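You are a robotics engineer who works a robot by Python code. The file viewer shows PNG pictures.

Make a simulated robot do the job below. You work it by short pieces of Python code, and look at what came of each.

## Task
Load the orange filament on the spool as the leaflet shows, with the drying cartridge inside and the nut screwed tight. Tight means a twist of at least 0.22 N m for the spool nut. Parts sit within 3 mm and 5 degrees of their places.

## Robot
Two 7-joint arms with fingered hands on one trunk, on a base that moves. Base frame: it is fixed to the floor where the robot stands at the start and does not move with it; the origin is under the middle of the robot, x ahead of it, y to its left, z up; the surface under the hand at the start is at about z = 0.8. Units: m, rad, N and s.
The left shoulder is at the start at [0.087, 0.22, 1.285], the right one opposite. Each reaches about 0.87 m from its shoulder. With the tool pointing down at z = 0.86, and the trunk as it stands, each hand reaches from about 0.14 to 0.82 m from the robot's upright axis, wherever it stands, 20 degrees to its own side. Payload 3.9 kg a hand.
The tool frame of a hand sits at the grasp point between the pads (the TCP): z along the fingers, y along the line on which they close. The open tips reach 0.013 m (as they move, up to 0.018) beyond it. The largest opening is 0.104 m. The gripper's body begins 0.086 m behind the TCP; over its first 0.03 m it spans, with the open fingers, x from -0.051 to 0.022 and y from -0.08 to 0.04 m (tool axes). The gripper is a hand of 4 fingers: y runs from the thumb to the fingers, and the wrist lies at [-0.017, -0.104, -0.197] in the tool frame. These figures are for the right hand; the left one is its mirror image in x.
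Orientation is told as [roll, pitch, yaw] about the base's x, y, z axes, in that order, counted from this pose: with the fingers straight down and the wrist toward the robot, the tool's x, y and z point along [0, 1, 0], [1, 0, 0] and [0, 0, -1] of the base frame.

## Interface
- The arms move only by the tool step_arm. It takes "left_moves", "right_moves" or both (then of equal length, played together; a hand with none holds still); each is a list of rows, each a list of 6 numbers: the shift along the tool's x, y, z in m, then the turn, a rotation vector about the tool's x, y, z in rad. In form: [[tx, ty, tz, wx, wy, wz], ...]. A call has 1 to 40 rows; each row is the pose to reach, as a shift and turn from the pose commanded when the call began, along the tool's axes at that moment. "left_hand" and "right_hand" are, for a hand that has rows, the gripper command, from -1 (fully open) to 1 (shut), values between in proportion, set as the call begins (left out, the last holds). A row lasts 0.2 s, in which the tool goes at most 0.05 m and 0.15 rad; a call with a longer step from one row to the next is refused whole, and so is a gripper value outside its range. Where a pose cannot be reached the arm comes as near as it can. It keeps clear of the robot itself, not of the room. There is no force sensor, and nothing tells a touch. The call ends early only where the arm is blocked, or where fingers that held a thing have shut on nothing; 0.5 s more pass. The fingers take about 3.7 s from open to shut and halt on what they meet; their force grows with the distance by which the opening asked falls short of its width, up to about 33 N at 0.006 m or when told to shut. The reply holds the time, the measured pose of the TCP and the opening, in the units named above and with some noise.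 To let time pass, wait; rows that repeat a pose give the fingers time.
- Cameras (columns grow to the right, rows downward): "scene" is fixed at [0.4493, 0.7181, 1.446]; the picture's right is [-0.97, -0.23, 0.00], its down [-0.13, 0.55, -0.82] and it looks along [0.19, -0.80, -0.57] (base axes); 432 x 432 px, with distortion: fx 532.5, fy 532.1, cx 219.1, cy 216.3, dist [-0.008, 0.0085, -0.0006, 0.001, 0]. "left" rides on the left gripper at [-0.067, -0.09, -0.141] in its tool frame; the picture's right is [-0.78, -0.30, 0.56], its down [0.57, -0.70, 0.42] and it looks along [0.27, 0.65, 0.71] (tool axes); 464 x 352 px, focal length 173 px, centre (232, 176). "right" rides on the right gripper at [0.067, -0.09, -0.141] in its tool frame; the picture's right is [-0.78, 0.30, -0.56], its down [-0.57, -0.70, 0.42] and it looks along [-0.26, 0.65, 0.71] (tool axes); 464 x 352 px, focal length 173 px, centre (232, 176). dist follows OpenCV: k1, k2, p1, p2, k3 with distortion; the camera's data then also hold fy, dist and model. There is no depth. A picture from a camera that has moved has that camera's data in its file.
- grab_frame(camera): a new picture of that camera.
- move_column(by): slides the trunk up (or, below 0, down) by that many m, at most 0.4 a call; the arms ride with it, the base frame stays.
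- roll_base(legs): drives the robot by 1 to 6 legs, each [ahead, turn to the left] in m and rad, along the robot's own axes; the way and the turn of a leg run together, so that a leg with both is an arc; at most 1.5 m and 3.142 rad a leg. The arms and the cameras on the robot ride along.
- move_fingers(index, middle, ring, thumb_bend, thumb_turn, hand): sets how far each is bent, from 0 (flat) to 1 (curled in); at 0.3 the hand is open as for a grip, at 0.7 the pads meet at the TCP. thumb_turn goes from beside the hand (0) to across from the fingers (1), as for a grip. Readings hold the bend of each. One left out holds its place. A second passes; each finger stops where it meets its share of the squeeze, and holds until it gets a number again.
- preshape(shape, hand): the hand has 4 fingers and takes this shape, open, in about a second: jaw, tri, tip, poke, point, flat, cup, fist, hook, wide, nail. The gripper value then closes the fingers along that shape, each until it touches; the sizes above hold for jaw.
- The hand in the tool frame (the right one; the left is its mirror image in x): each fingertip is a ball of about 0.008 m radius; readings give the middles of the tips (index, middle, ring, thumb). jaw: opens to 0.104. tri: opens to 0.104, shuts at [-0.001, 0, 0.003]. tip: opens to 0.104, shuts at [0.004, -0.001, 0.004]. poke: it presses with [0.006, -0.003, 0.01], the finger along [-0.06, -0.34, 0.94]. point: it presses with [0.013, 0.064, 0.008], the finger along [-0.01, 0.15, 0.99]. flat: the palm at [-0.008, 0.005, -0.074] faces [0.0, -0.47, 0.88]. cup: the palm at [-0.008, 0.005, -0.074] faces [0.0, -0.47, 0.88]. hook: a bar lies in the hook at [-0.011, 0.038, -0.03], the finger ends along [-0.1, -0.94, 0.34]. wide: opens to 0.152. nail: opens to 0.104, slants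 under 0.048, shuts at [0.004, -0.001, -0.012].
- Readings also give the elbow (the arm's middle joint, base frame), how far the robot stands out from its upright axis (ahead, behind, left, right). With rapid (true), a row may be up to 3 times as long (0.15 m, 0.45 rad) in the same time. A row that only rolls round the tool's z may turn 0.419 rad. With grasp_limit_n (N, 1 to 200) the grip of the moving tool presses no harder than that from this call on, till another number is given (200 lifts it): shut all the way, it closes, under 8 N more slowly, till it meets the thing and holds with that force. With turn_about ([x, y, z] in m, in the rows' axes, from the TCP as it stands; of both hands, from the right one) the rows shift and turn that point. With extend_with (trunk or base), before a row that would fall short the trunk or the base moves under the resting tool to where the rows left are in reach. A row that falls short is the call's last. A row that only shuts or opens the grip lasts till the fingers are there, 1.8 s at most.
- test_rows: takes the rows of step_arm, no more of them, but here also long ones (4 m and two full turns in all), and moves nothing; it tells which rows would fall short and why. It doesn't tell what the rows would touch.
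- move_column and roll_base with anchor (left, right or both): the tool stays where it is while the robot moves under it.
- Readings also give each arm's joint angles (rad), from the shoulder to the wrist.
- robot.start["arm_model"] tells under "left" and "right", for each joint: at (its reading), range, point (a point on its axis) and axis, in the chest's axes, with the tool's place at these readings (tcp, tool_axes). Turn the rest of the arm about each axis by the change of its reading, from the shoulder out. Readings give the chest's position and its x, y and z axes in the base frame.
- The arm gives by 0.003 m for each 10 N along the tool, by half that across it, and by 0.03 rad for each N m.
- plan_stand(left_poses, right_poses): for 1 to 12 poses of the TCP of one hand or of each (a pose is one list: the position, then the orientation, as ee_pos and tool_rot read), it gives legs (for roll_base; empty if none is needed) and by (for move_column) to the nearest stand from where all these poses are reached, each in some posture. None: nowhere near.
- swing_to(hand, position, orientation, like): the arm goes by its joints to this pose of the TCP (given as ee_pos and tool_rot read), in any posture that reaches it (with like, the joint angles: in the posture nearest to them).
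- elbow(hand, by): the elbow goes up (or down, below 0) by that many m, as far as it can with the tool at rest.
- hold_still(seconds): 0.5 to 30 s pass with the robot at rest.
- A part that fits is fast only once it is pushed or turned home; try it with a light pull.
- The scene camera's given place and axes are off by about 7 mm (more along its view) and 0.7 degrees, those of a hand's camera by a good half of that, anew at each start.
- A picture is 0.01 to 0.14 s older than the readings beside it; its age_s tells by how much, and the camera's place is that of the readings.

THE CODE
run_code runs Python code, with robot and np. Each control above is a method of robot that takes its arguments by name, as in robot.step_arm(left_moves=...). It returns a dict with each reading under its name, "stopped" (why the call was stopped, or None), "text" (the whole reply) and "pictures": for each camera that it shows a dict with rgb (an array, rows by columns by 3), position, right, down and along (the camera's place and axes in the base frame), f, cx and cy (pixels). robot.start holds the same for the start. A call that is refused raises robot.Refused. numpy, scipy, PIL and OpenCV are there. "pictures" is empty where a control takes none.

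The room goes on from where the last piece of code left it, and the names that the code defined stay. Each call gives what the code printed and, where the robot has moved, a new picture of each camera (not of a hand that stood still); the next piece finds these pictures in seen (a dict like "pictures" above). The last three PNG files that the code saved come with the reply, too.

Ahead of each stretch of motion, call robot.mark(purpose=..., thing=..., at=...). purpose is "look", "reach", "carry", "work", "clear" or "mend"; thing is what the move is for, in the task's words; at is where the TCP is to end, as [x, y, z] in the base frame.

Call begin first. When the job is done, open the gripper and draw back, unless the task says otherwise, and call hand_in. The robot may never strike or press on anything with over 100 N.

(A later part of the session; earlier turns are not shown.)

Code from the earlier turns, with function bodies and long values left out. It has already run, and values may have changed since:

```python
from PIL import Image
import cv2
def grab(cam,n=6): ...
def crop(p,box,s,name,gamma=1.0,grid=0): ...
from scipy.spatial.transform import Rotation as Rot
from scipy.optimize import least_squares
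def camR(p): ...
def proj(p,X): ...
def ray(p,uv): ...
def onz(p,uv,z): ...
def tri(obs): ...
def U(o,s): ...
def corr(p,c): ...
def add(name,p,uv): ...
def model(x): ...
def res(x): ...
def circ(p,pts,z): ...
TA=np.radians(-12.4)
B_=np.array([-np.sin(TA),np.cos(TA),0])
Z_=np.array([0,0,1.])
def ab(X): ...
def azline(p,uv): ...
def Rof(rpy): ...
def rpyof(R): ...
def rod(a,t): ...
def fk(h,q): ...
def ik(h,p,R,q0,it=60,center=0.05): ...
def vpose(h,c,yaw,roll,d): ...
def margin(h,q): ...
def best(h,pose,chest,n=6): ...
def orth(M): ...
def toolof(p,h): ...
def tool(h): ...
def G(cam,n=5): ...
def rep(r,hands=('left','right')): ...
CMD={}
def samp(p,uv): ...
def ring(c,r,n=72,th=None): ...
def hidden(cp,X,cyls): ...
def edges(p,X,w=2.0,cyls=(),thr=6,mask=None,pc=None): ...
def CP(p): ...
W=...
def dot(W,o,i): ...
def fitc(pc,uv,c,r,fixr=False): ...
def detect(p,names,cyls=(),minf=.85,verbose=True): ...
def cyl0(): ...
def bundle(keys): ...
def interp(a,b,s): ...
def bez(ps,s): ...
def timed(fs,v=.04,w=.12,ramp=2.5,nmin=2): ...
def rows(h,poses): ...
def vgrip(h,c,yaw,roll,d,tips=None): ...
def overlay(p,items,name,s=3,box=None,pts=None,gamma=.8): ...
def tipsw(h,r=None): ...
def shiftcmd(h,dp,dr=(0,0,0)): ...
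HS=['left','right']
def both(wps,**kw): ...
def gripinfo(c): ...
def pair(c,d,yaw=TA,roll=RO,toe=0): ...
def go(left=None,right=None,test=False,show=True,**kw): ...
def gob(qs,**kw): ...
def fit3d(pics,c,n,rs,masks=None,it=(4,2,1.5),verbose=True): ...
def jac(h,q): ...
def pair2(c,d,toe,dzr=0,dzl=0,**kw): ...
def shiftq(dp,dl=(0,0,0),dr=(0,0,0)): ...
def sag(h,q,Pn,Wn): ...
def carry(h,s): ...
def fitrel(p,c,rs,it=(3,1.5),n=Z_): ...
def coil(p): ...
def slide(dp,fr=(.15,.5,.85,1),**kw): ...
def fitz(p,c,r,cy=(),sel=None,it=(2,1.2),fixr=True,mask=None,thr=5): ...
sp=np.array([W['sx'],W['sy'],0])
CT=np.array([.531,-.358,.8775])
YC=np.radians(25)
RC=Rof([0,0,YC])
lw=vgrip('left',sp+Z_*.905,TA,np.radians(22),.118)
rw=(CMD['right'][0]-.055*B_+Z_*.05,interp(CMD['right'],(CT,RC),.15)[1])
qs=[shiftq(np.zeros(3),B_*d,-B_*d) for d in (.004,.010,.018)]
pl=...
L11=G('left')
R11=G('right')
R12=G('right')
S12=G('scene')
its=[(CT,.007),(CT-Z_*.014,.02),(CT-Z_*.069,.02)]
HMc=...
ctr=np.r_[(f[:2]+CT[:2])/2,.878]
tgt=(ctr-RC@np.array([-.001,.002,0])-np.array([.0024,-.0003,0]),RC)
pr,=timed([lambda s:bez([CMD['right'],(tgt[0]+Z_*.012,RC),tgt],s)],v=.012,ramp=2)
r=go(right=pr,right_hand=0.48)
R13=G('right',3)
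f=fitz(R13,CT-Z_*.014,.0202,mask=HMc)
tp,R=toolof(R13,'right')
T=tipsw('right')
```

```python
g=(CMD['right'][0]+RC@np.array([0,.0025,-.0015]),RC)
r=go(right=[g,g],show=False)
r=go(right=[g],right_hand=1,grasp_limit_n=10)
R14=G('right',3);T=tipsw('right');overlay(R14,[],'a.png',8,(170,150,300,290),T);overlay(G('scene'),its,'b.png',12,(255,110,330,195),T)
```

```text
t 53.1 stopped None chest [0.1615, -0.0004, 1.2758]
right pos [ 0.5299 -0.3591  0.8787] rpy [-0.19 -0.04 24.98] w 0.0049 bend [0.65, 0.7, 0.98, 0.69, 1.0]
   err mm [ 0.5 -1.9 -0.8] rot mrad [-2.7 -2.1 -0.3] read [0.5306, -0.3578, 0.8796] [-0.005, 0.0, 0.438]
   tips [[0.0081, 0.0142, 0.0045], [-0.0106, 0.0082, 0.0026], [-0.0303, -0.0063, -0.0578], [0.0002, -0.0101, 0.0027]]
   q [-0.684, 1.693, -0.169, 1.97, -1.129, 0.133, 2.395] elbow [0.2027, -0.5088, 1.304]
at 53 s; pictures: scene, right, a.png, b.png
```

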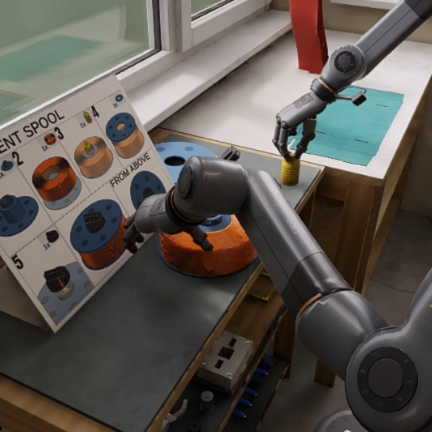

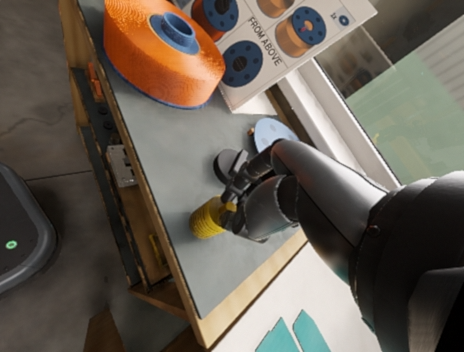

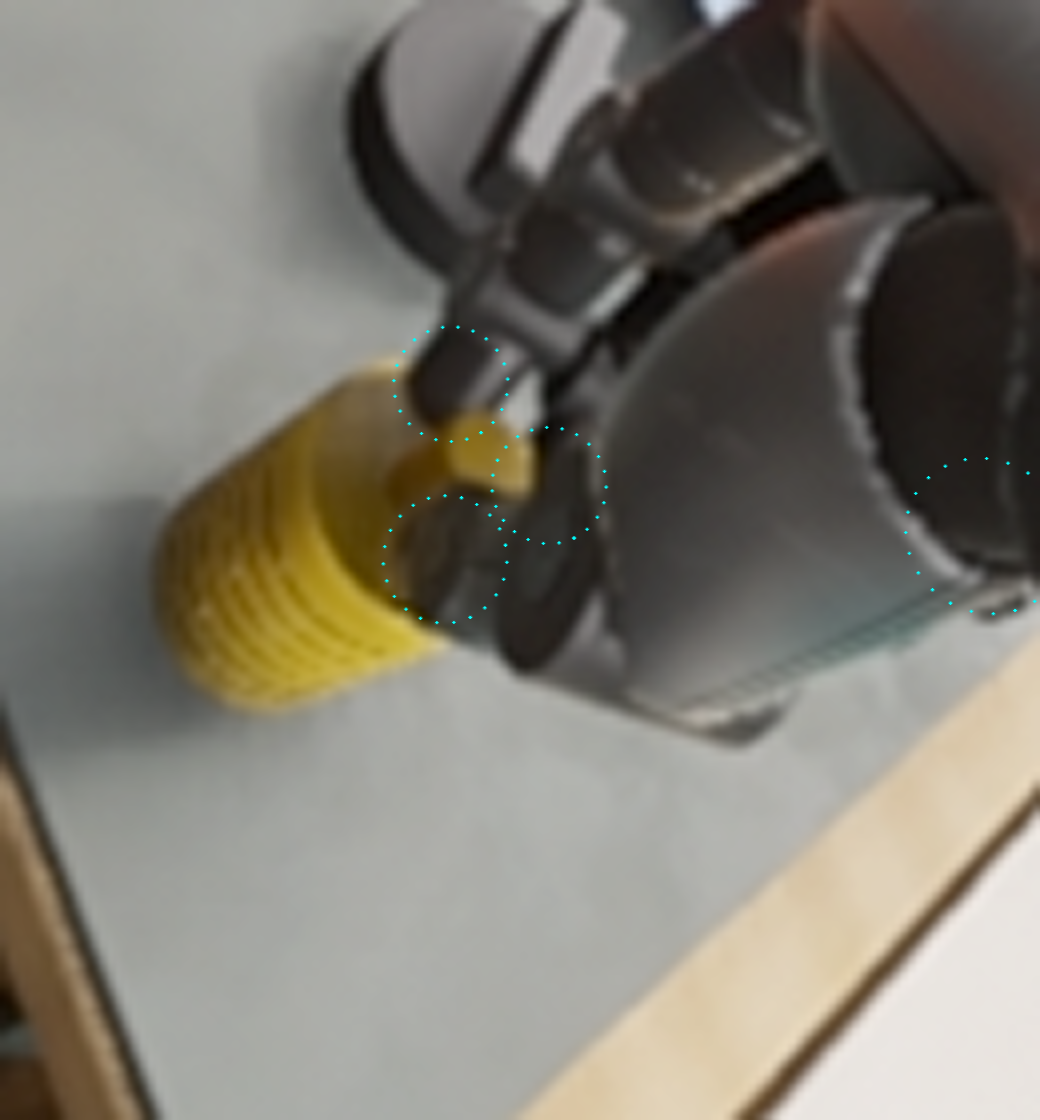

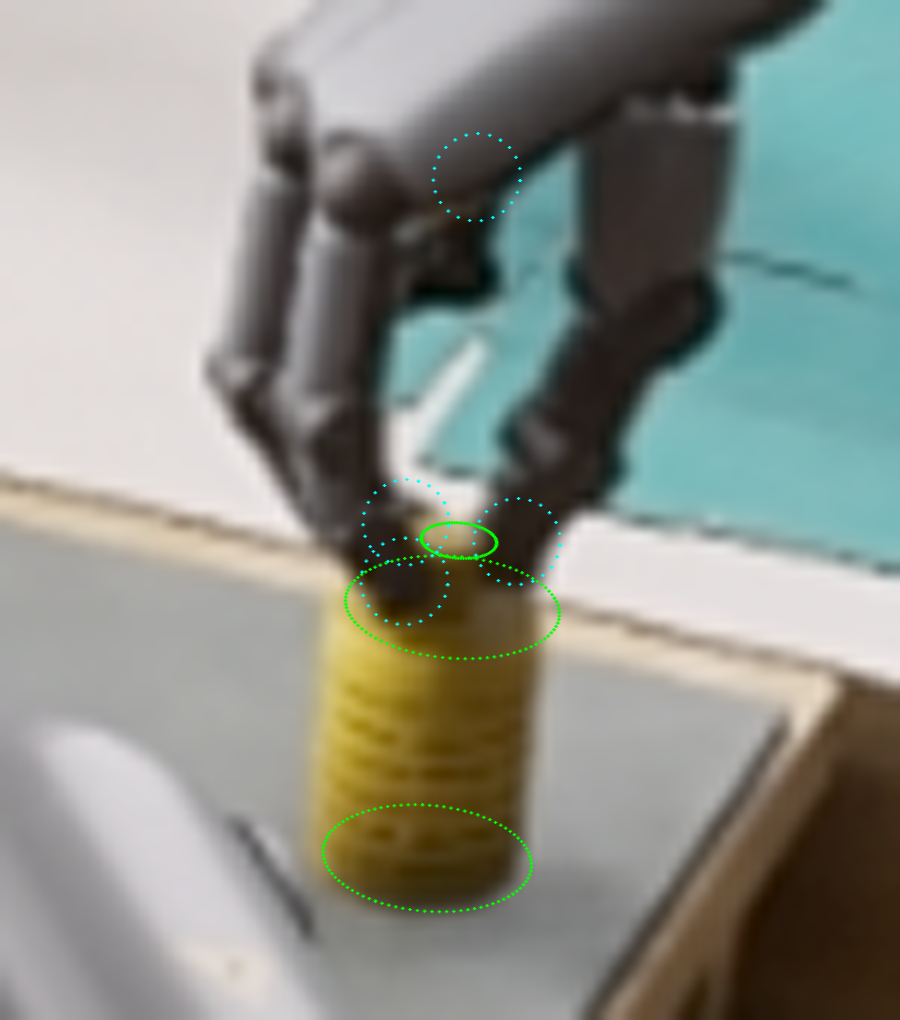

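```python
def cylpts(x,r,hh,n=60):
    nn=np.array([x[3],x[4],1.]);nn/=np.linalg.norm(nn);e1=np.cross([0,1,0],nn);e1/=np.linalg.norm(e1);e2=np.cross(nn,e1)
    t=np.linspace(0,2*np.pi,n,endpoint=False);c=r*(np.outer(np.cos(t),e1)+np.outer(np.sin(t),e2))
    return np.r_[x[:3]+c,x[:3]+nn*hh+c]
def hull(pc,X):
    uv=proj(pc,X); return uv[cv2.convexHull(uv.astype(np.float32),returnPoints=False)[:,0]]
def sdist(Hh,q):
    e=np.roll(Hh,-1,0)-Hh; n=np.c_[e[:,1],-e[:,0]]; n/=np.linalg.norm(n,axis=1)[:,None]
    if ((Hh-Hh.mean(0))*n).sum()<0: n=-n
    return (q@n.T-(Hh*n).sum(1)).max(1)
def yel(I): return (I[...,1]-I[...,2])/(I[...,1]+25)-1.6*np.clip((I[...,0]-I[...,1])/(I[...,0]+25)-.2,0,1)
def fitcyl(pics,x,r,hh,chan=yel,thr=.12,it=(5,3,2),prior=None):
    x=np.array(x,float)
    for w in it:
        E=[]
        for p in pics:
            pc=CP(p);Hh=hull(pc,cylpts(x,r,hh));Hc=np.r_[Hh,Hh[:1]];L=np.r_[0,np.cumsum(np.linalg.norm(np.diff(Hc,axis=0),axis=1))];s=np.linspace(0,L[-1],80,endpoint=False)
            uv=np.c_[np.interp(s,L,Hc[:,0]),np.interp(s,L,Hc[:,1])];t=np.roll(uv,-1,0)-np.roll(uv,1,0);n=np.c_[t[:,1],-t[:,0]];n/=np.linalg.norm(n,axis=1)[:,None]
            if ((uv-uv.mean(0))*n).sum()<0:n=-n
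            s=np.arange(-w-.5,w+.51,.125);I=samp(p,uv[:,None]+s[None,:,None]*n[:,None]);Y=chan(I);gy=Y[:,:-8]-Y[:,8:]
            g=np.linalg.norm(I[:,8:]-I[:,:-8],axis=2)*(gy>thr*.4);s=s[4:-4];k=g.argmax(1);ok=(k>0)&(k<len(s)-1)&(gy.max(1)>thr)
            E.append((pc,(uv+s[k][:,None]*n)[ok]))
        def res(y):
            X=cylpts(y,r,hh);o=[sdist(hull(pc,X),q) for pc,q in E if len(q)]
            if prior is not None:o.append((y-prior[0])/prior[1]*.3)
            return np.concatenate(o)
        so=least_squares(res,x,loss='cauchy',f_scale=.4,x_scale=[.001]*3+[.02]*2,diff_step=None,max_nfev=30);x=so.x
    print('bottom',x[:3],'tilt',np.degrees(x[3:]).round(2),'med px',np.median(np.abs(so.fun)).round(2),[len(q) for _,q in E]);return x
def ovl(p,X,name,s,box,gamma=.8):
    a=crop(p,box,s,name,gamma).copy()
    for u in proj(CP(p),X): cv2.circle(a,tuple(np.round(((u-box[:2]+.5)*s-.5)*8).astype(int).tolist()),8,(0,255,0),-1,cv2.LINE_AA,3)
    Image.fromarray(a).save(name)
fitcyl([S12,R12],[.531,-.358,.8085,0,0],.02,.055)
robot.mark(purpose='carry',thing='drying cartridge',at=[.654,-.082,.898])
r=go(right=[(CMD['right'][0]+Z_*z,RC) for z in (.003,.010,.020,.028)])
R15=G('right',3);S15=G('scene',3)
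xc=fitcyl([S15,R15],[.533,-.358,.8365,0,0],.02,.055)
ovl(R15,cylpts(xc,.02,.055),'a.png',8,(170,150,300,290));ovl(S15,cylpts(xc,.02,.055),'b.png',12,(255,110,330,195))
```

```text
bottom [ 0.5316 -0.3579  0.8089] tilt [-1.82 -0.38] med px 0.27 [58, 46]
t 54.4 stopped None chest [0.1614, -0.0003, 1.2758]
right pos [ 0.5299 -0.3573  0.9076] rpy [-0.2   0.02 25.04] w 0.0033 bend [0.65, 0.7, 1.0, 0.7, 1.0]
   err mm [ 0.5 -0.1  0.1] rot mrad [-3.3 -1.1  0.7] read [0.531, -0.3566, 0.9075] [-0.005, 0.0, 0.438]
   tips [[0.0081, 0.0142, 0.0045], [-0.0106, 0.0082, 0.0026], [-0.0299, -0.0044, -0.0641], [-0.0012, -0.01, 0.0032]]
   q [-1.007, 1.726, 0.187, 2.012, -1.093, 0.155, 2.403] elbow [0.1989, -0.5034, 1.3282]
bottom [ 0.5331 -0.3574  0.8374] tilt [0.35 2.46] med px 0.14 [57, 54]
at 54 s; pictures: scene, right, a.png, b.png
```

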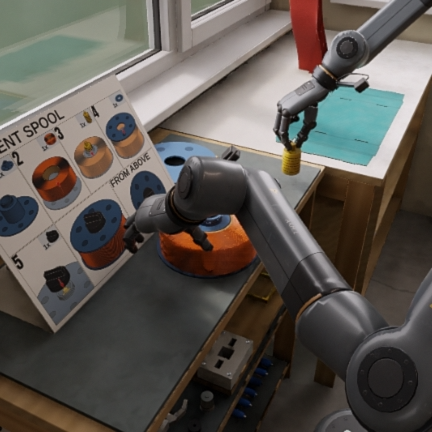

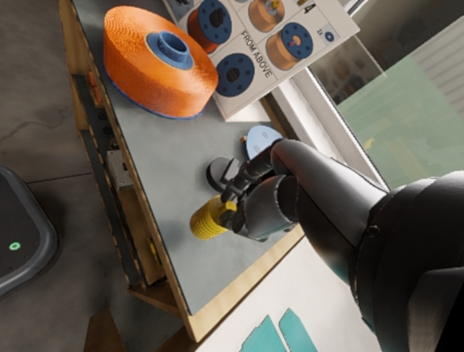

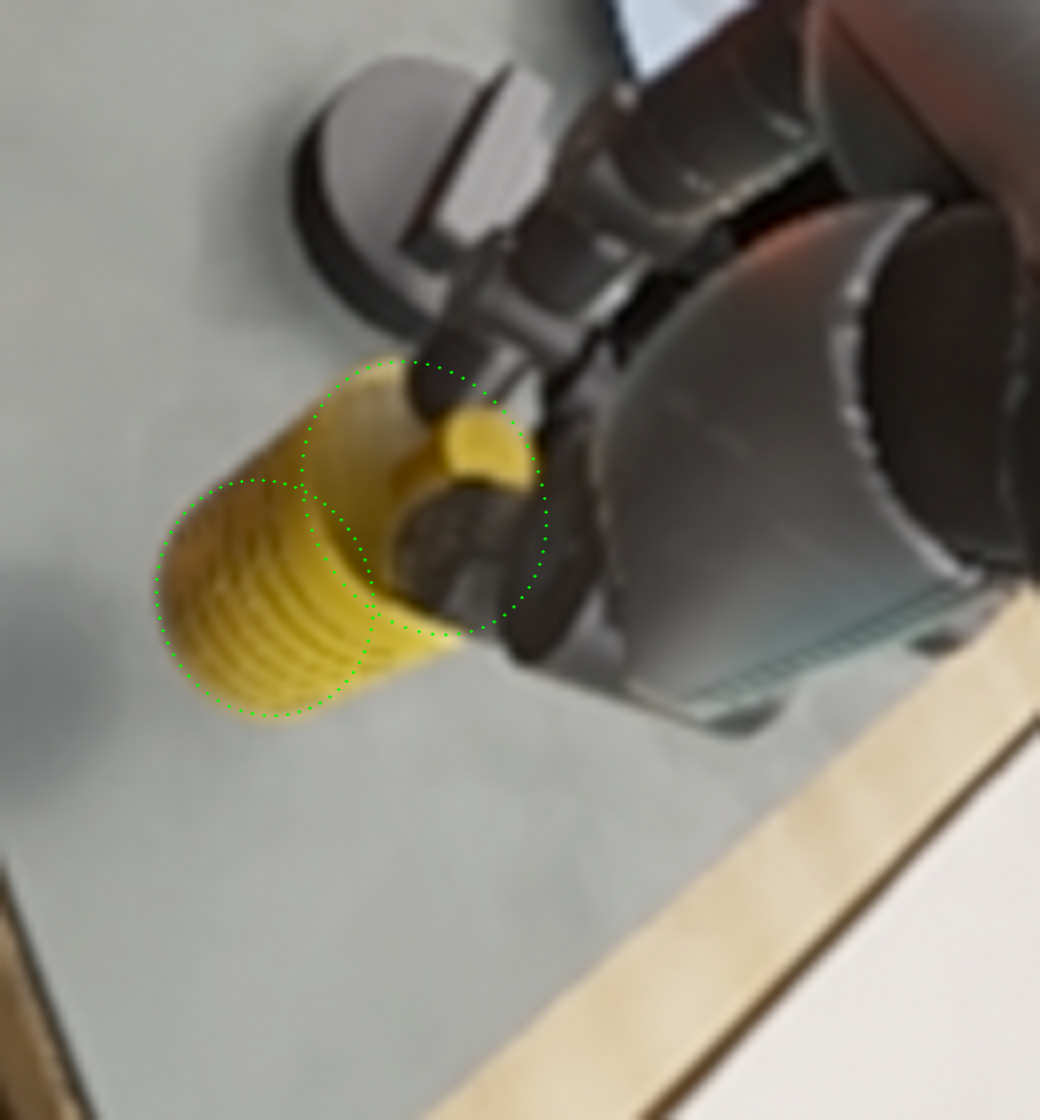

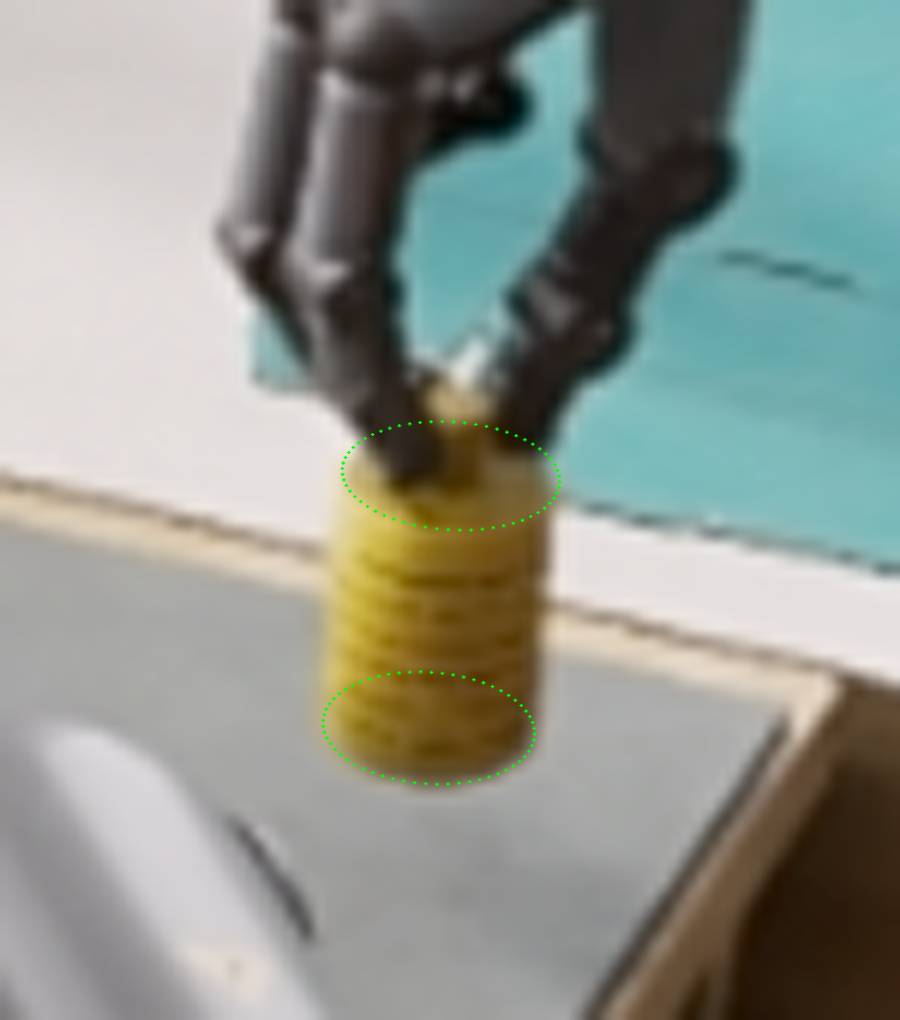

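```python
tp,R=toolof(R15,'right'); cb=R.T@(xc[:3]-tp); print(cb)
def upright(R,t,f=1): 
    n=np.array([t[0],t[1],1.]);n/=np.linalg.norm(n);return Rot.from_rotvec(np.cross(n,Z_)*f).as_matrix()@R
RC2=upright(RC,xc[3:],.8)
tgt=(sp+Z_*.895-RC2@cb-[.001,0,0],RC2)
pr,=timed([lambda s:bez([CMD['right'],(CMD['right'][0]+[.03,.02,.085],RC),(tgt[0]+[-.02,-.05,.03],RC2),tgt],s)],v=.035)
print([np.round(p+R@cb,3).tolist() for p,R in pr])
r=go(right=pr)
R16=G('right',4);L16=G('left',4)
tp,R=toolof(R16,'right')
xc=fitcyl([L16,R16],np.r_[tp+R@cb,0,0],.02,.055)
X=np.r_[cylpts(xc,.02,.055),ring(sp+Z_*W['nz'],.021),ring(sp+Z_*.8705,.095)]
ovl(R16,X,'a.png',10,(150,170,260,280));ovl(L16,X,'b.png',10,(305,100,415,225))
```

```text
[-0.0012  0.0029  0.0702]
[[0.536, -0.354, 0.846], [0.544, -0.344, 0.863], [0.558, -0.32, 0.882], [0.571, -0.293, 0.895], [0.584, -0.263, 0.904], [0.597, -0.233, 0.909], [0.609, -0.202, 0.912], [0.621, -0.171, 0.912], [0.633, -0.14, 0.91], [0.644, -0.11, 0.905], [0.652, -0.089, 0.899], [0.655, -0.082, 0.895]]
t 59.4 stopped None chest [0.162, 0.0001, 1.276]
right pos [ 0.6525 -0.0837  0.9646] rpy [ 1.37 -0.9  24.88] w 0.0025 bend [0.65, 0.7, 1.0, 0.7, 1.0]
   err mm [ 0.9  0.4 -0.5] rot mrad [-5.9  0.7 -1.9] read [0.652, -0.0831, 0.9646] [0.026, -0.018, 0.435]
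   tips [[0.0081, 0.0142, 0.0045], [-0.0112, 0.0073, 0.0027], [-0.0301, -0.0046, -0.0654], [-0.0012, -0.01, 0.0032]]
   q [0.091, 0.22, -0.122, 2.084, -2.754, 1.473, 3.021] elbow [0.2917, -0.281, 0.9959]
bottom [ 0.6523 -0.0799  0.8952] tilt [ 4.96 -0.79] med px 0.34 [43, 52]
at 59 s; pictures: scene, right, a.png, b.png
```

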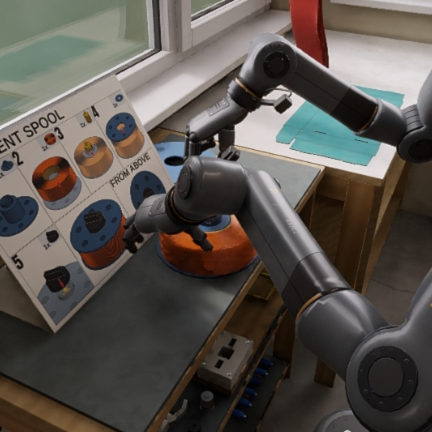

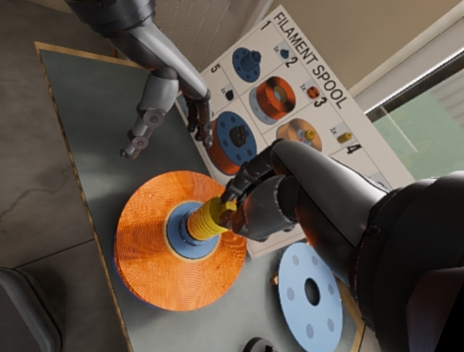

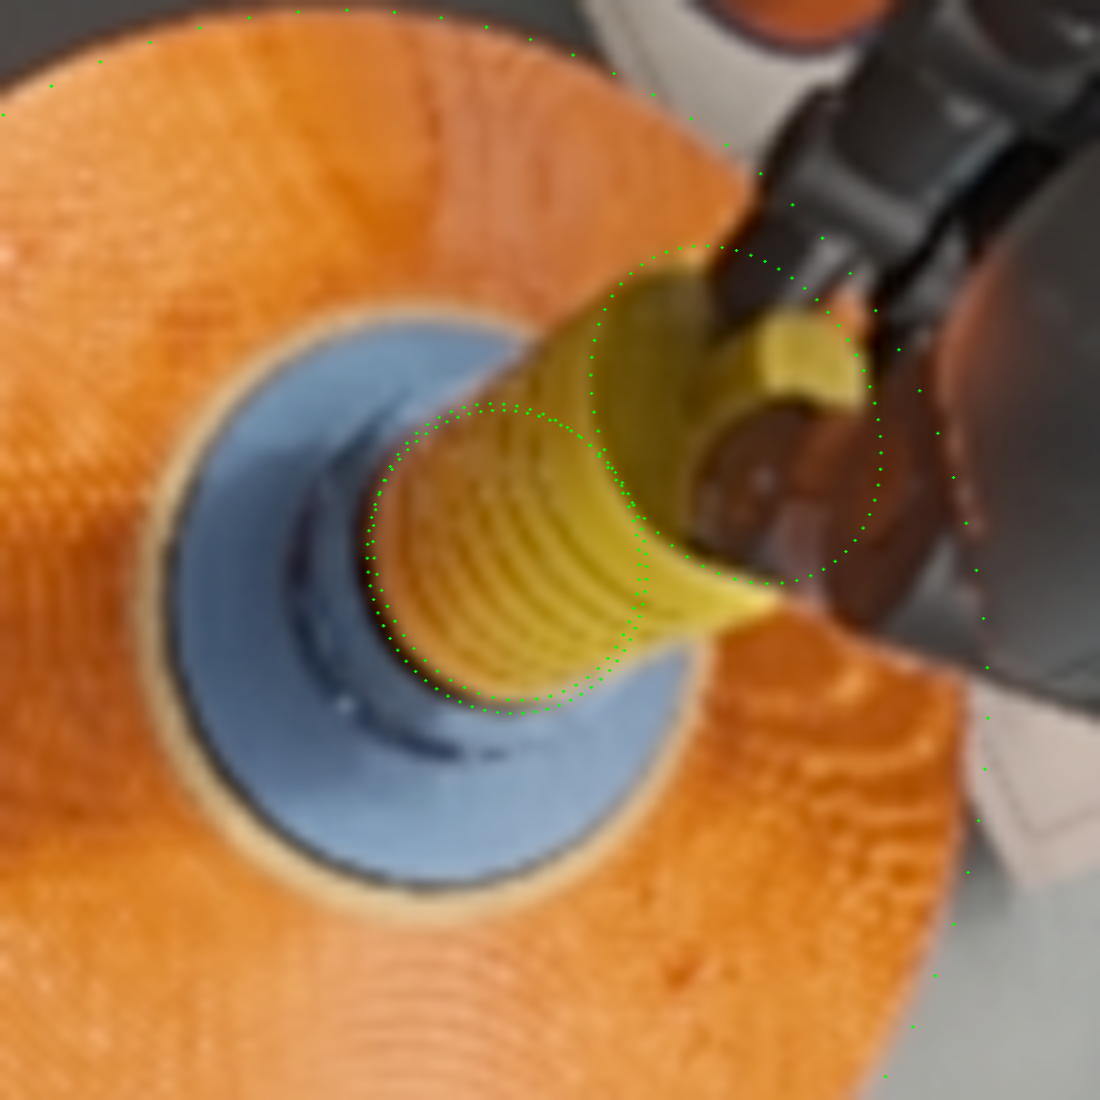

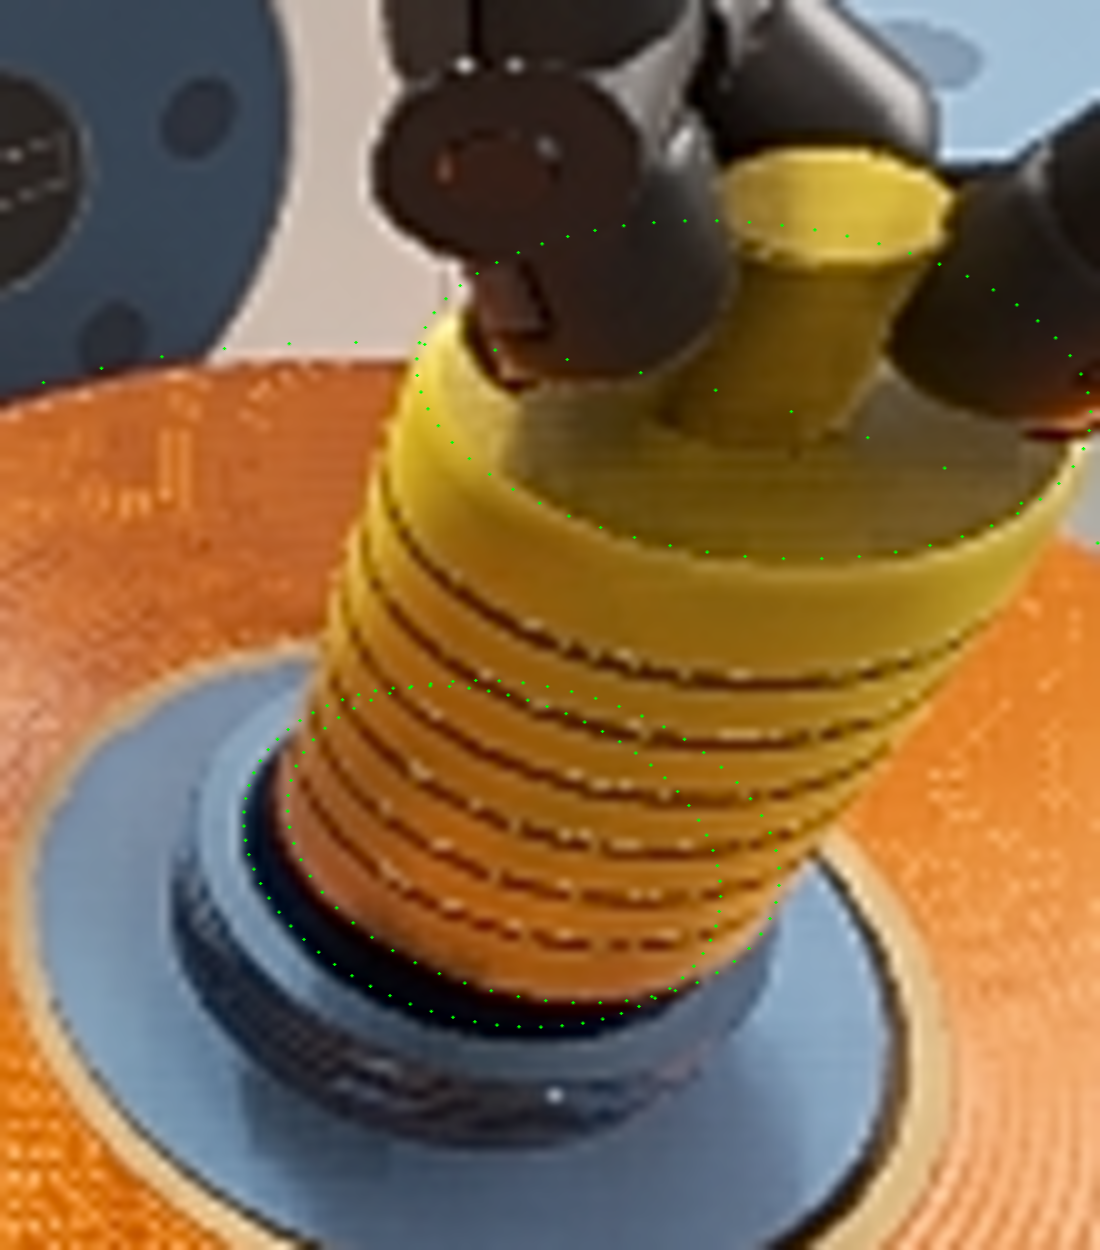

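```python
u5=U((305,100),10);u6=U((150,170),10)
PT={'left':dict(p=L16,u=u5,bot=[(276,800),(290,865),(350,925),(450,980),(580,1002),(680,985),(745,940)],sil=[(300,705),(347,560),(398,410),(820,843),(900,747),(1000,612),(1060,510)],top=[(418,360),(560,517),(700,560),(830,568),(960,545),(1050,490),(1078,440)],bore=[(243,825),(265,900),(330,975),(420,1020),(530,1040),(620,1025),(260,765)]),
'right':dict(p=R16,u=u6,bot=[(376,540),(395,610),(450,675),(520,700),(590,682),(400,450)],sil=[(520,355),(600,292),(650,646),(740,613)],top=[(590,380),(610,470),(670,550),(750,585),(690,258)],bore=[(355,550),(375,622),(430,690),(500,717)])}
def circres(pc,uv,c,nn,r):
    d=ray(pc,uv);Q=pc['position']+(((c-pc['position'])@nn)/(d@nn))[:,None]*d;return np.linalg.norm(Q-c,axis=1)-r
def align(p,masks=None):
    """shift the picture's camera so that the coil sits at its known place"""
    p.pop('d',None); 
    x=fitrel(p,KC,[.0406,.095],it=(3,2,1.2)); 
    a=fitz(p,np.r_[x[:2],KC[2]],.095,mask=masks);b=fitz(p,np.r_[x[:2],KC[2]],.0406,mask=masks,it=(1.2,1)); print('   outer',a,'inner',b)
    return x
KC=sp+Z_*.8705
for p in (L11,R11,L16,R16): align(p)
for p in (L11,R11): print(fitz(p,sp+Z_*W['nz'],.021,fixr=False))
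def res(y):
    o=[];nn=np.array([y[3],y[4],1.]);nn/=np.linalg.norm(nn)
    for i,h in enumerate(HS):
        D_=PT[h];pc=dict(CP(D_['p']));pc['position']=pc['position']+y[7+3*i:10+3*i];f=lambda k:np.array([D_['u'](*q) for q in D_[k]])
        o+=[circres(pc,f('bot'),y[:3],nn,y[5])/.0003,circres(pc,f('top'),y[:3]+nn*y[6],nn,y[5])/.0004,sdist(hull(pc,cylpts(y,y[5],y[6])),f('sil'))/.4,circres(pc,f('bore'),sp+Z_*W['nz'],Z_,.0212)/.0003]
    return np.r_[np.concatenate(o),y[7:]/.001,(y[5]-.02)/.0003,(y[6]-.055)/.001]
s=least_squares(res,np.r_[xc,.02,.055,np.zeros(6)],x_scale=.001);y=s.x
print(y[:3]-sp,np.degrees(y[3:5]),y[5:7],y[7:]*1000,np.sqrt(np.mean(s.fun**2)),np.sqrt(np.diag(np.linalg.inv(s.jac.T@s.jac)))[:5])
```

```text
left c [ 0.6519 -0.0801  0.8704] tilt [ 0.13 -0.21] in tool mm [-100.25  -15.46   79.56]
   outer [  0.6518  -0.08     0.095    0.2831 101.    ] inner [  0.652   -0.0801   0.0406   0.1886 118.    ]
right c [ 0.6528 -0.0802  0.8702] tilt [-0.05 -0.38] in tool mm [102.26   0.86  84.41]
   outer [  0.6525  -0.0802   0.095    0.4034 115.    ] inner [ 0.6528 -0.0803  0.0406  0.1616 99.    ]
left c [ 0.6535 -0.0801  0.871 ] tilt [ 0.16 -0.21] in tool mm [-100.79  -15.64   79.74]
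   outer [ 0.6536 -0.0802  0.095   0.1397 95.    ] inner [  0.6536  -0.0804   0.0406   0.1932 104.    ]
right c [ 0.6532 -0.0802  0.8706] tilt [ 0.7  -0.86] in tool mm [ 0.66  0.57 94.  ]
   outer [ 0.6532 -0.0799  0.095   0.1576 92.    ] inner [ 0.6534 -0.0802  0.0406  0.1526 81.    ]
[  0.6532  -0.0801   0.0211   0.0963 120.    ]
[  0.6542  -0.0799   0.0208   0.0971 120.    ]
[-0.0022  0.0012  0.8953] [ 3.9548 -1.2317] [0.0203 0.0547] [ 0.9768 -0.8392 -0.0484  0.5698 -0.4258  0.2666] 1.08738028239908 [0.0003 0.0003 0.0006 0.0046 0.0054]
at 59 s; pictures: none, as the robot has not moved
```

```python
W['sx'],W['sy']=.6536,-.0801
sp=np.array([W['sx'],W['sy'],0]);KC=sp+Z_*.8705
s=least_squares(res,np.r_[xc,.02,.055,np.zeros(6)],x_scale=.001);y=s.x
print(y[:3]-sp,np.degrees(y[3:5]),y[5:7],y[7:]*1000,np.sqrt(np.mean(s.fun**2)),np.sqrt(np.diag(np.linalg.inv(s.jac.T@s.jac)))[:5])
def about(pose,c,Q,dp): return (c+Q@(pose[0]-c)+dp,Q@pose[1])
Q=upright(np.eye(3),y[3:5]); off=np.r_[(sp-y[:3])[:2],0]
p1=about(CMD['right'],y[:3],Q,off-Z_*.006)
pr=[interp(CMD['right'],p1,f) for f in (.3,.75,1)]
go(right=pr+[(p1[0]-Z_*z,p1[1]) for z in (.02,.04,.06)],test=True)
```

```text
[-0.002   0.001   0.8949] [ 3.9444 -1.209 ] [0.0203 0.0546] [-1.2926  0.1256 -0.9789 -1.569   0.8713 -0.7058] 1.1123348910685529 [0.0003 0.0003 0.0006 0.0046 0.0054]
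6 every row is in reach
right fingertips at the last pose, as now bent (base frame): [[0.66, -0.07, 0.896], [0.662, -0.09, 0.896], [0.655, -0.113, 0.964], [0.643, -0.088, 0.895]]
at 59 s; pictures: scene
```

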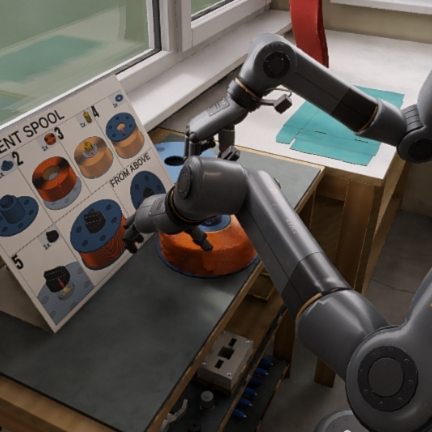

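```python
r=go(right=pr)
R17=G('right',4);L17=G('left',4)
for p in (L17,R17):
    xx=fitrel(p,KC,[.0406,.095],it=(3,2,1.2)); p['d']=np.r_[camR(CP(p))@(KC-[.0005,0,0]-xx[:3]),0,0,0]
X=np.r_[cylpts(np.r_[sp+Z_*.889,0,0],.0202,.0547),ring(sp+Z_*W['nz'],.0212)]
ovl(R17,X,'a.png',10,(150,170,260,280));ovl(L17,X,'b.png',10,(305,100,415,225))
```

```text
t 60.2 stopped None chest [0.1619, -0.0001, 1.276]
right pos [ 0.6495 -0.0817  0.959 ] rpy [-1.03 -4.07 25.41] w 0.0025 bend [0.65, 0.7, 1.0, 0.7, 1.0]
   err mm [ 0.6  2.  -0.1] rot mrad [0.7 1.5 5.3] read [0.6498, -0.083, 0.9605] [-0.018, -0.072, 0.442]
   tips [[0.0081, 0.0142, 0.0045], [-0.0112, 0.0073, 0.0027], [-0.0301, -0.0046, -0.0654], [-0.0012, -0.01, 0.0032]]
   q [0.037, 0.234, -0.15, 2.121, -2.784, 1.391, 3.005] elbow [0.2719, -0.2839, 0.9954]
left c [ 0.6535 -0.0802  0.871 ] tilt [ 0.19 -0.21] in tool mm [-100.57  -15.53   79.79]
right c [ 0.653  -0.0789  0.8703] tilt [ 0.68 -0.78] in tool mm [ 2.6  -1.89 88.7 ]
at 60 s; pictures: scene, right, a.png, b.png
```

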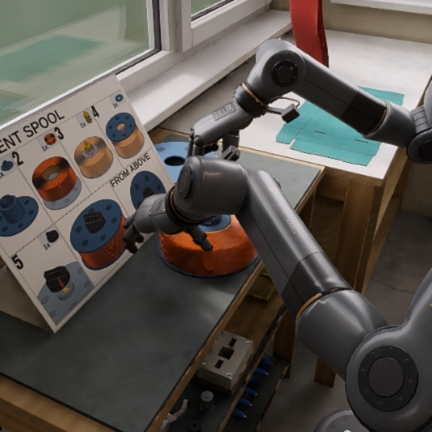

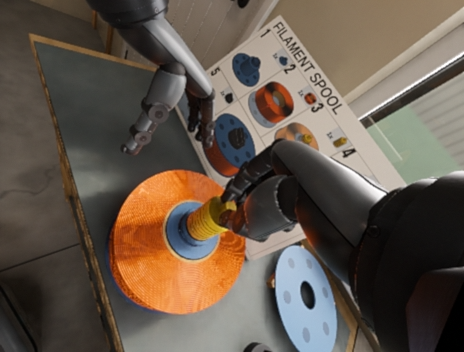

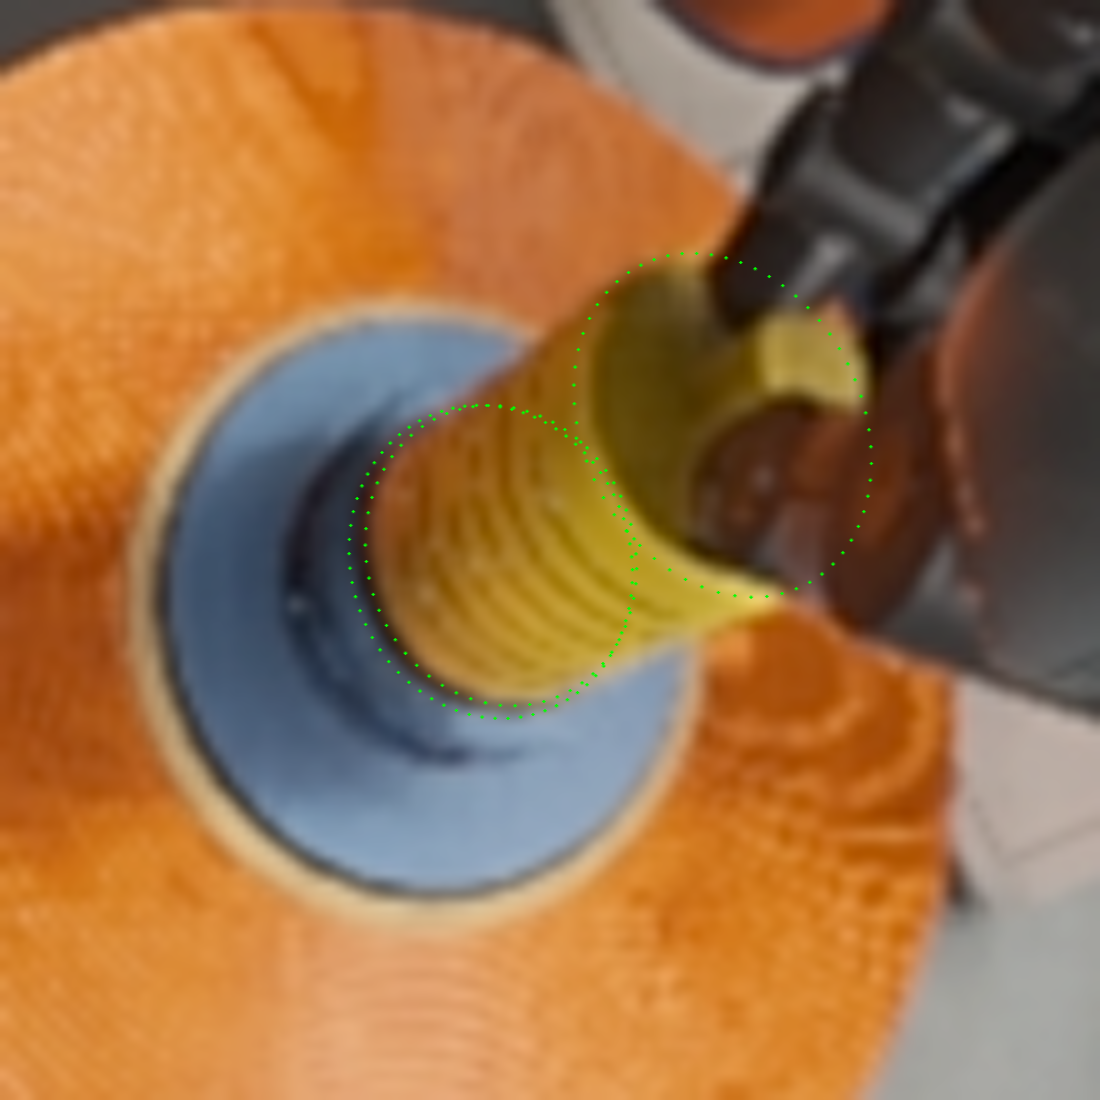

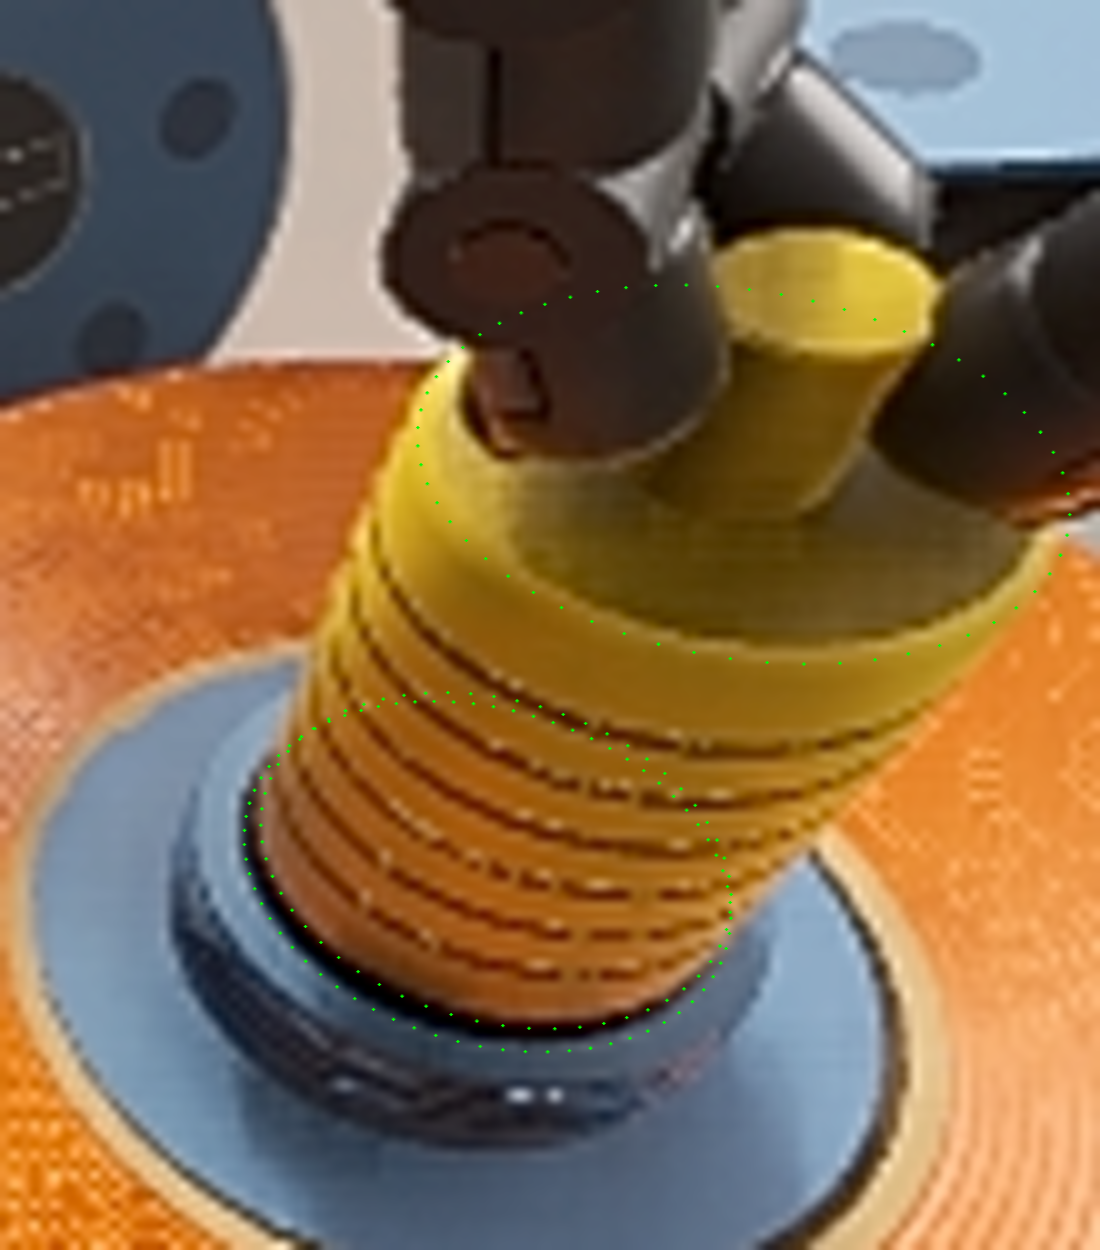

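```python
def dn(h,zs,dp=(0,0,0)): return [(CMD[h][0]+np.array(dp)-Z_*z,CMD[h][1]) for z in zs]
r=go(right=dn('right',(.002,.0045,.008,.012,.014)))
R18=G('right',2);L18=G('left',2); L18.update({k:L17[k] for k in ('position','right','down','along','d')})
X=np.r_[cylpts(np.r_[sp+Z_*.875,0,0],.0202,.0547)[60:],ring(sp+Z_*W['nz'],.0212)]
crop(R18,(150,170,260,280),8,'a.png');ovl(L18,X,'b.png',8,(305,100,415,225))
```

```text
t 61.4 stopped None chest [0.1621, 0.0001, 1.276]
right pos [ 0.649  -0.0839  0.9453] rpy [-1.07 -4.01 25.29] w 0.0025 bend [0.65, 0.7, 1.0, 0.7, 1.0]
   err mm [ 0.1 -0.2  0.3] rot mrad [-0.5  2.2  3.2] read [0.6509, -0.083, 0.9448] [-0.018, -0.07, 0.44]
   tips [[0.0081, 0.0142, 0.0045], [-0.0112, 0.0073, 0.0027], [-0.0301, -0.0046, -0.0654], [-0.0012, -0.01, 0.0032]]
   q [0.014, 0.234, -0.159, 2.098, -2.789, 1.347, 2.997] elbow [0.2631, -0.2846, 0.9952]
at 61 s; pictures: scene, right, a.png, b.png
```

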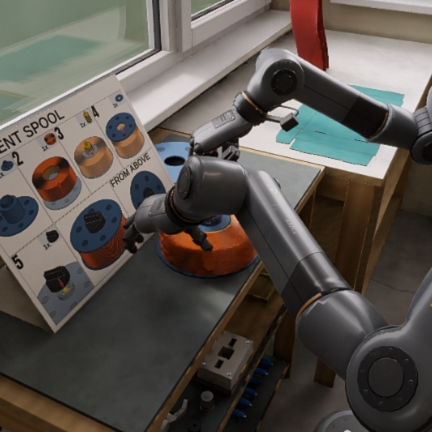

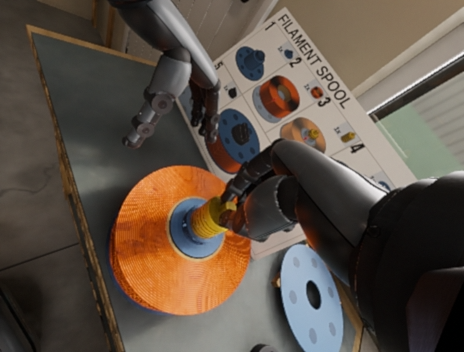

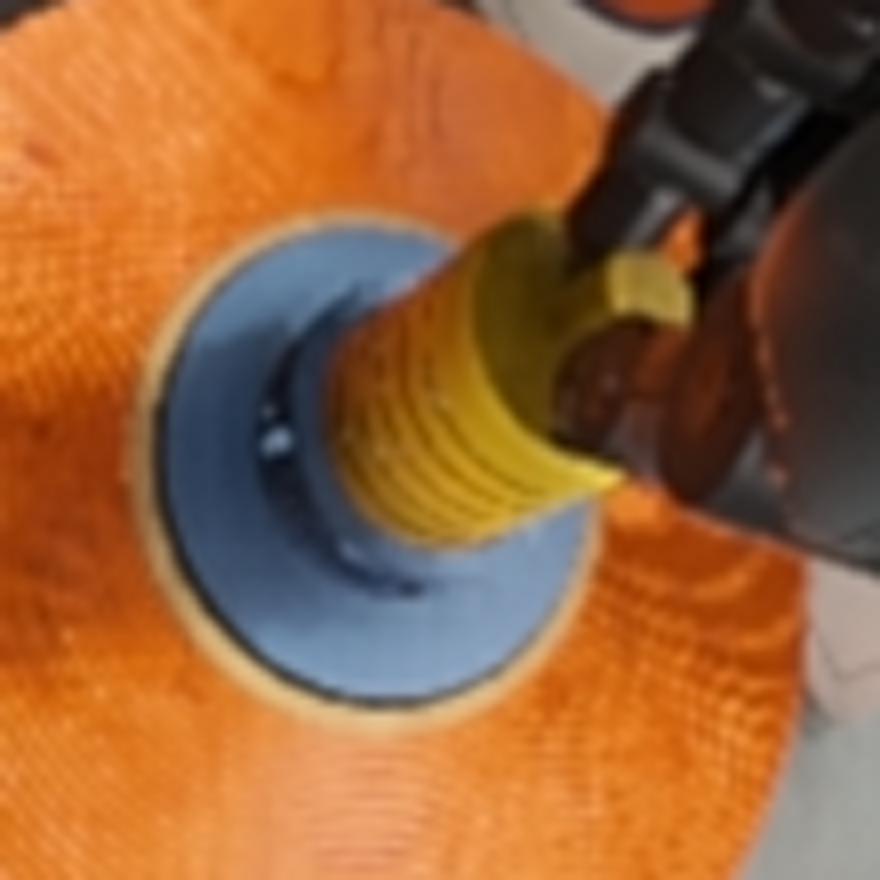

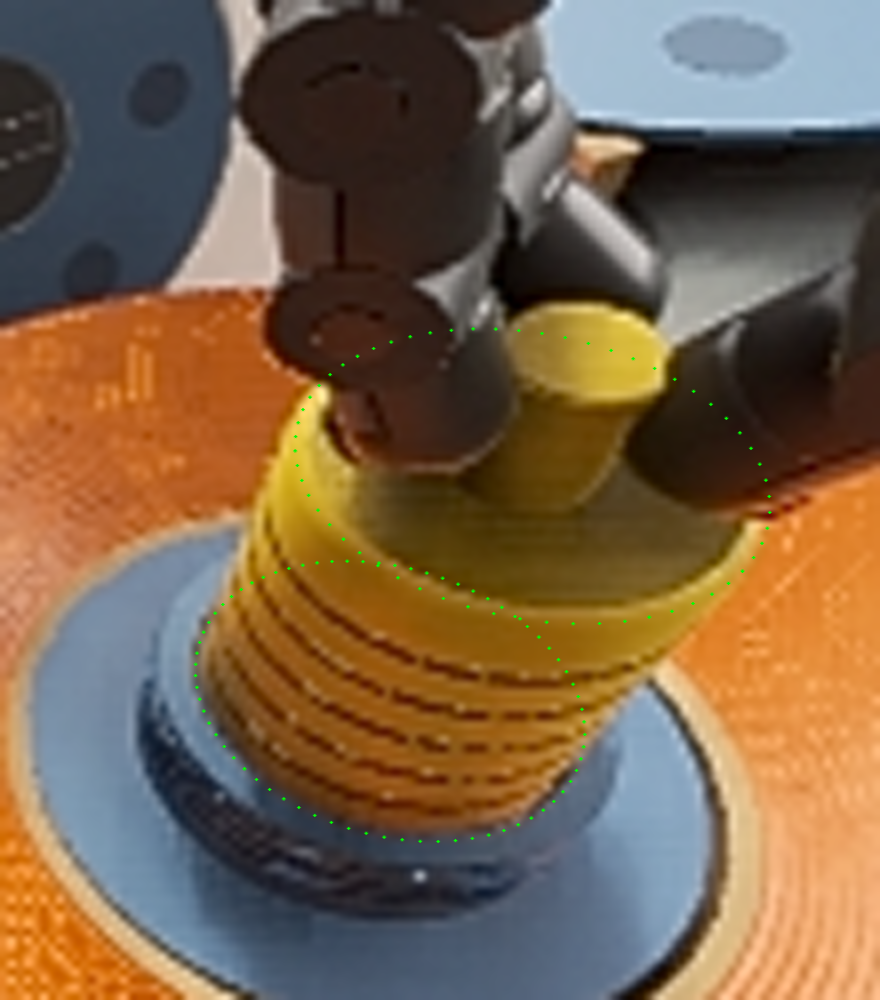

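```python
r=go(right=dn('right',(.004,.012,.021,.030,.037,.042,.0445)),show=False)
robot.mark(purpose='clear',thing='drying cartridge',at=[.649,-.084,.94])
r=go(right=dn('right',(0,)),right_hand=.6,show=False)
r=go(right=dn('right',(-.005,-.018,-.034,-.045)))
R19=G('right',4);L19=G('left',4)
crop(R19,(150,170,260,280),8,'a.png');crop(L19,(305,140,405,235),8,'b.png');
```

```text
t 66.0 stopped None chest [0.162, 0.0, 1.276]
right pos [ 0.6494 -0.0834  0.9466] rpy [-1.03 -4.02 25.21] w 0.0208 bend [0.61, 0.62, 0.95, 0.62, 1.0]
   err mm [0.5 0.3 1. ] rot mrad [0.3 2.3 1.8] read [0.6502, -0.0834, 0.9462] [-0.018, -0.072, 0.44]
   tips [[0.0079, 0.0191, 0.0038], [-0.0106, 0.0185, 0.004], [-0.0301, -0.0067, -0.0539], [0.0001, -0.0191, 0.0028]]
   q [0.009, 0.222, -0.154, 2.103, -2.794, 1.353, 2.986] elbow [0.2652, -0.2826, 0.9925]
at 66 s; pictures: scene, right, a.png, b.png
```

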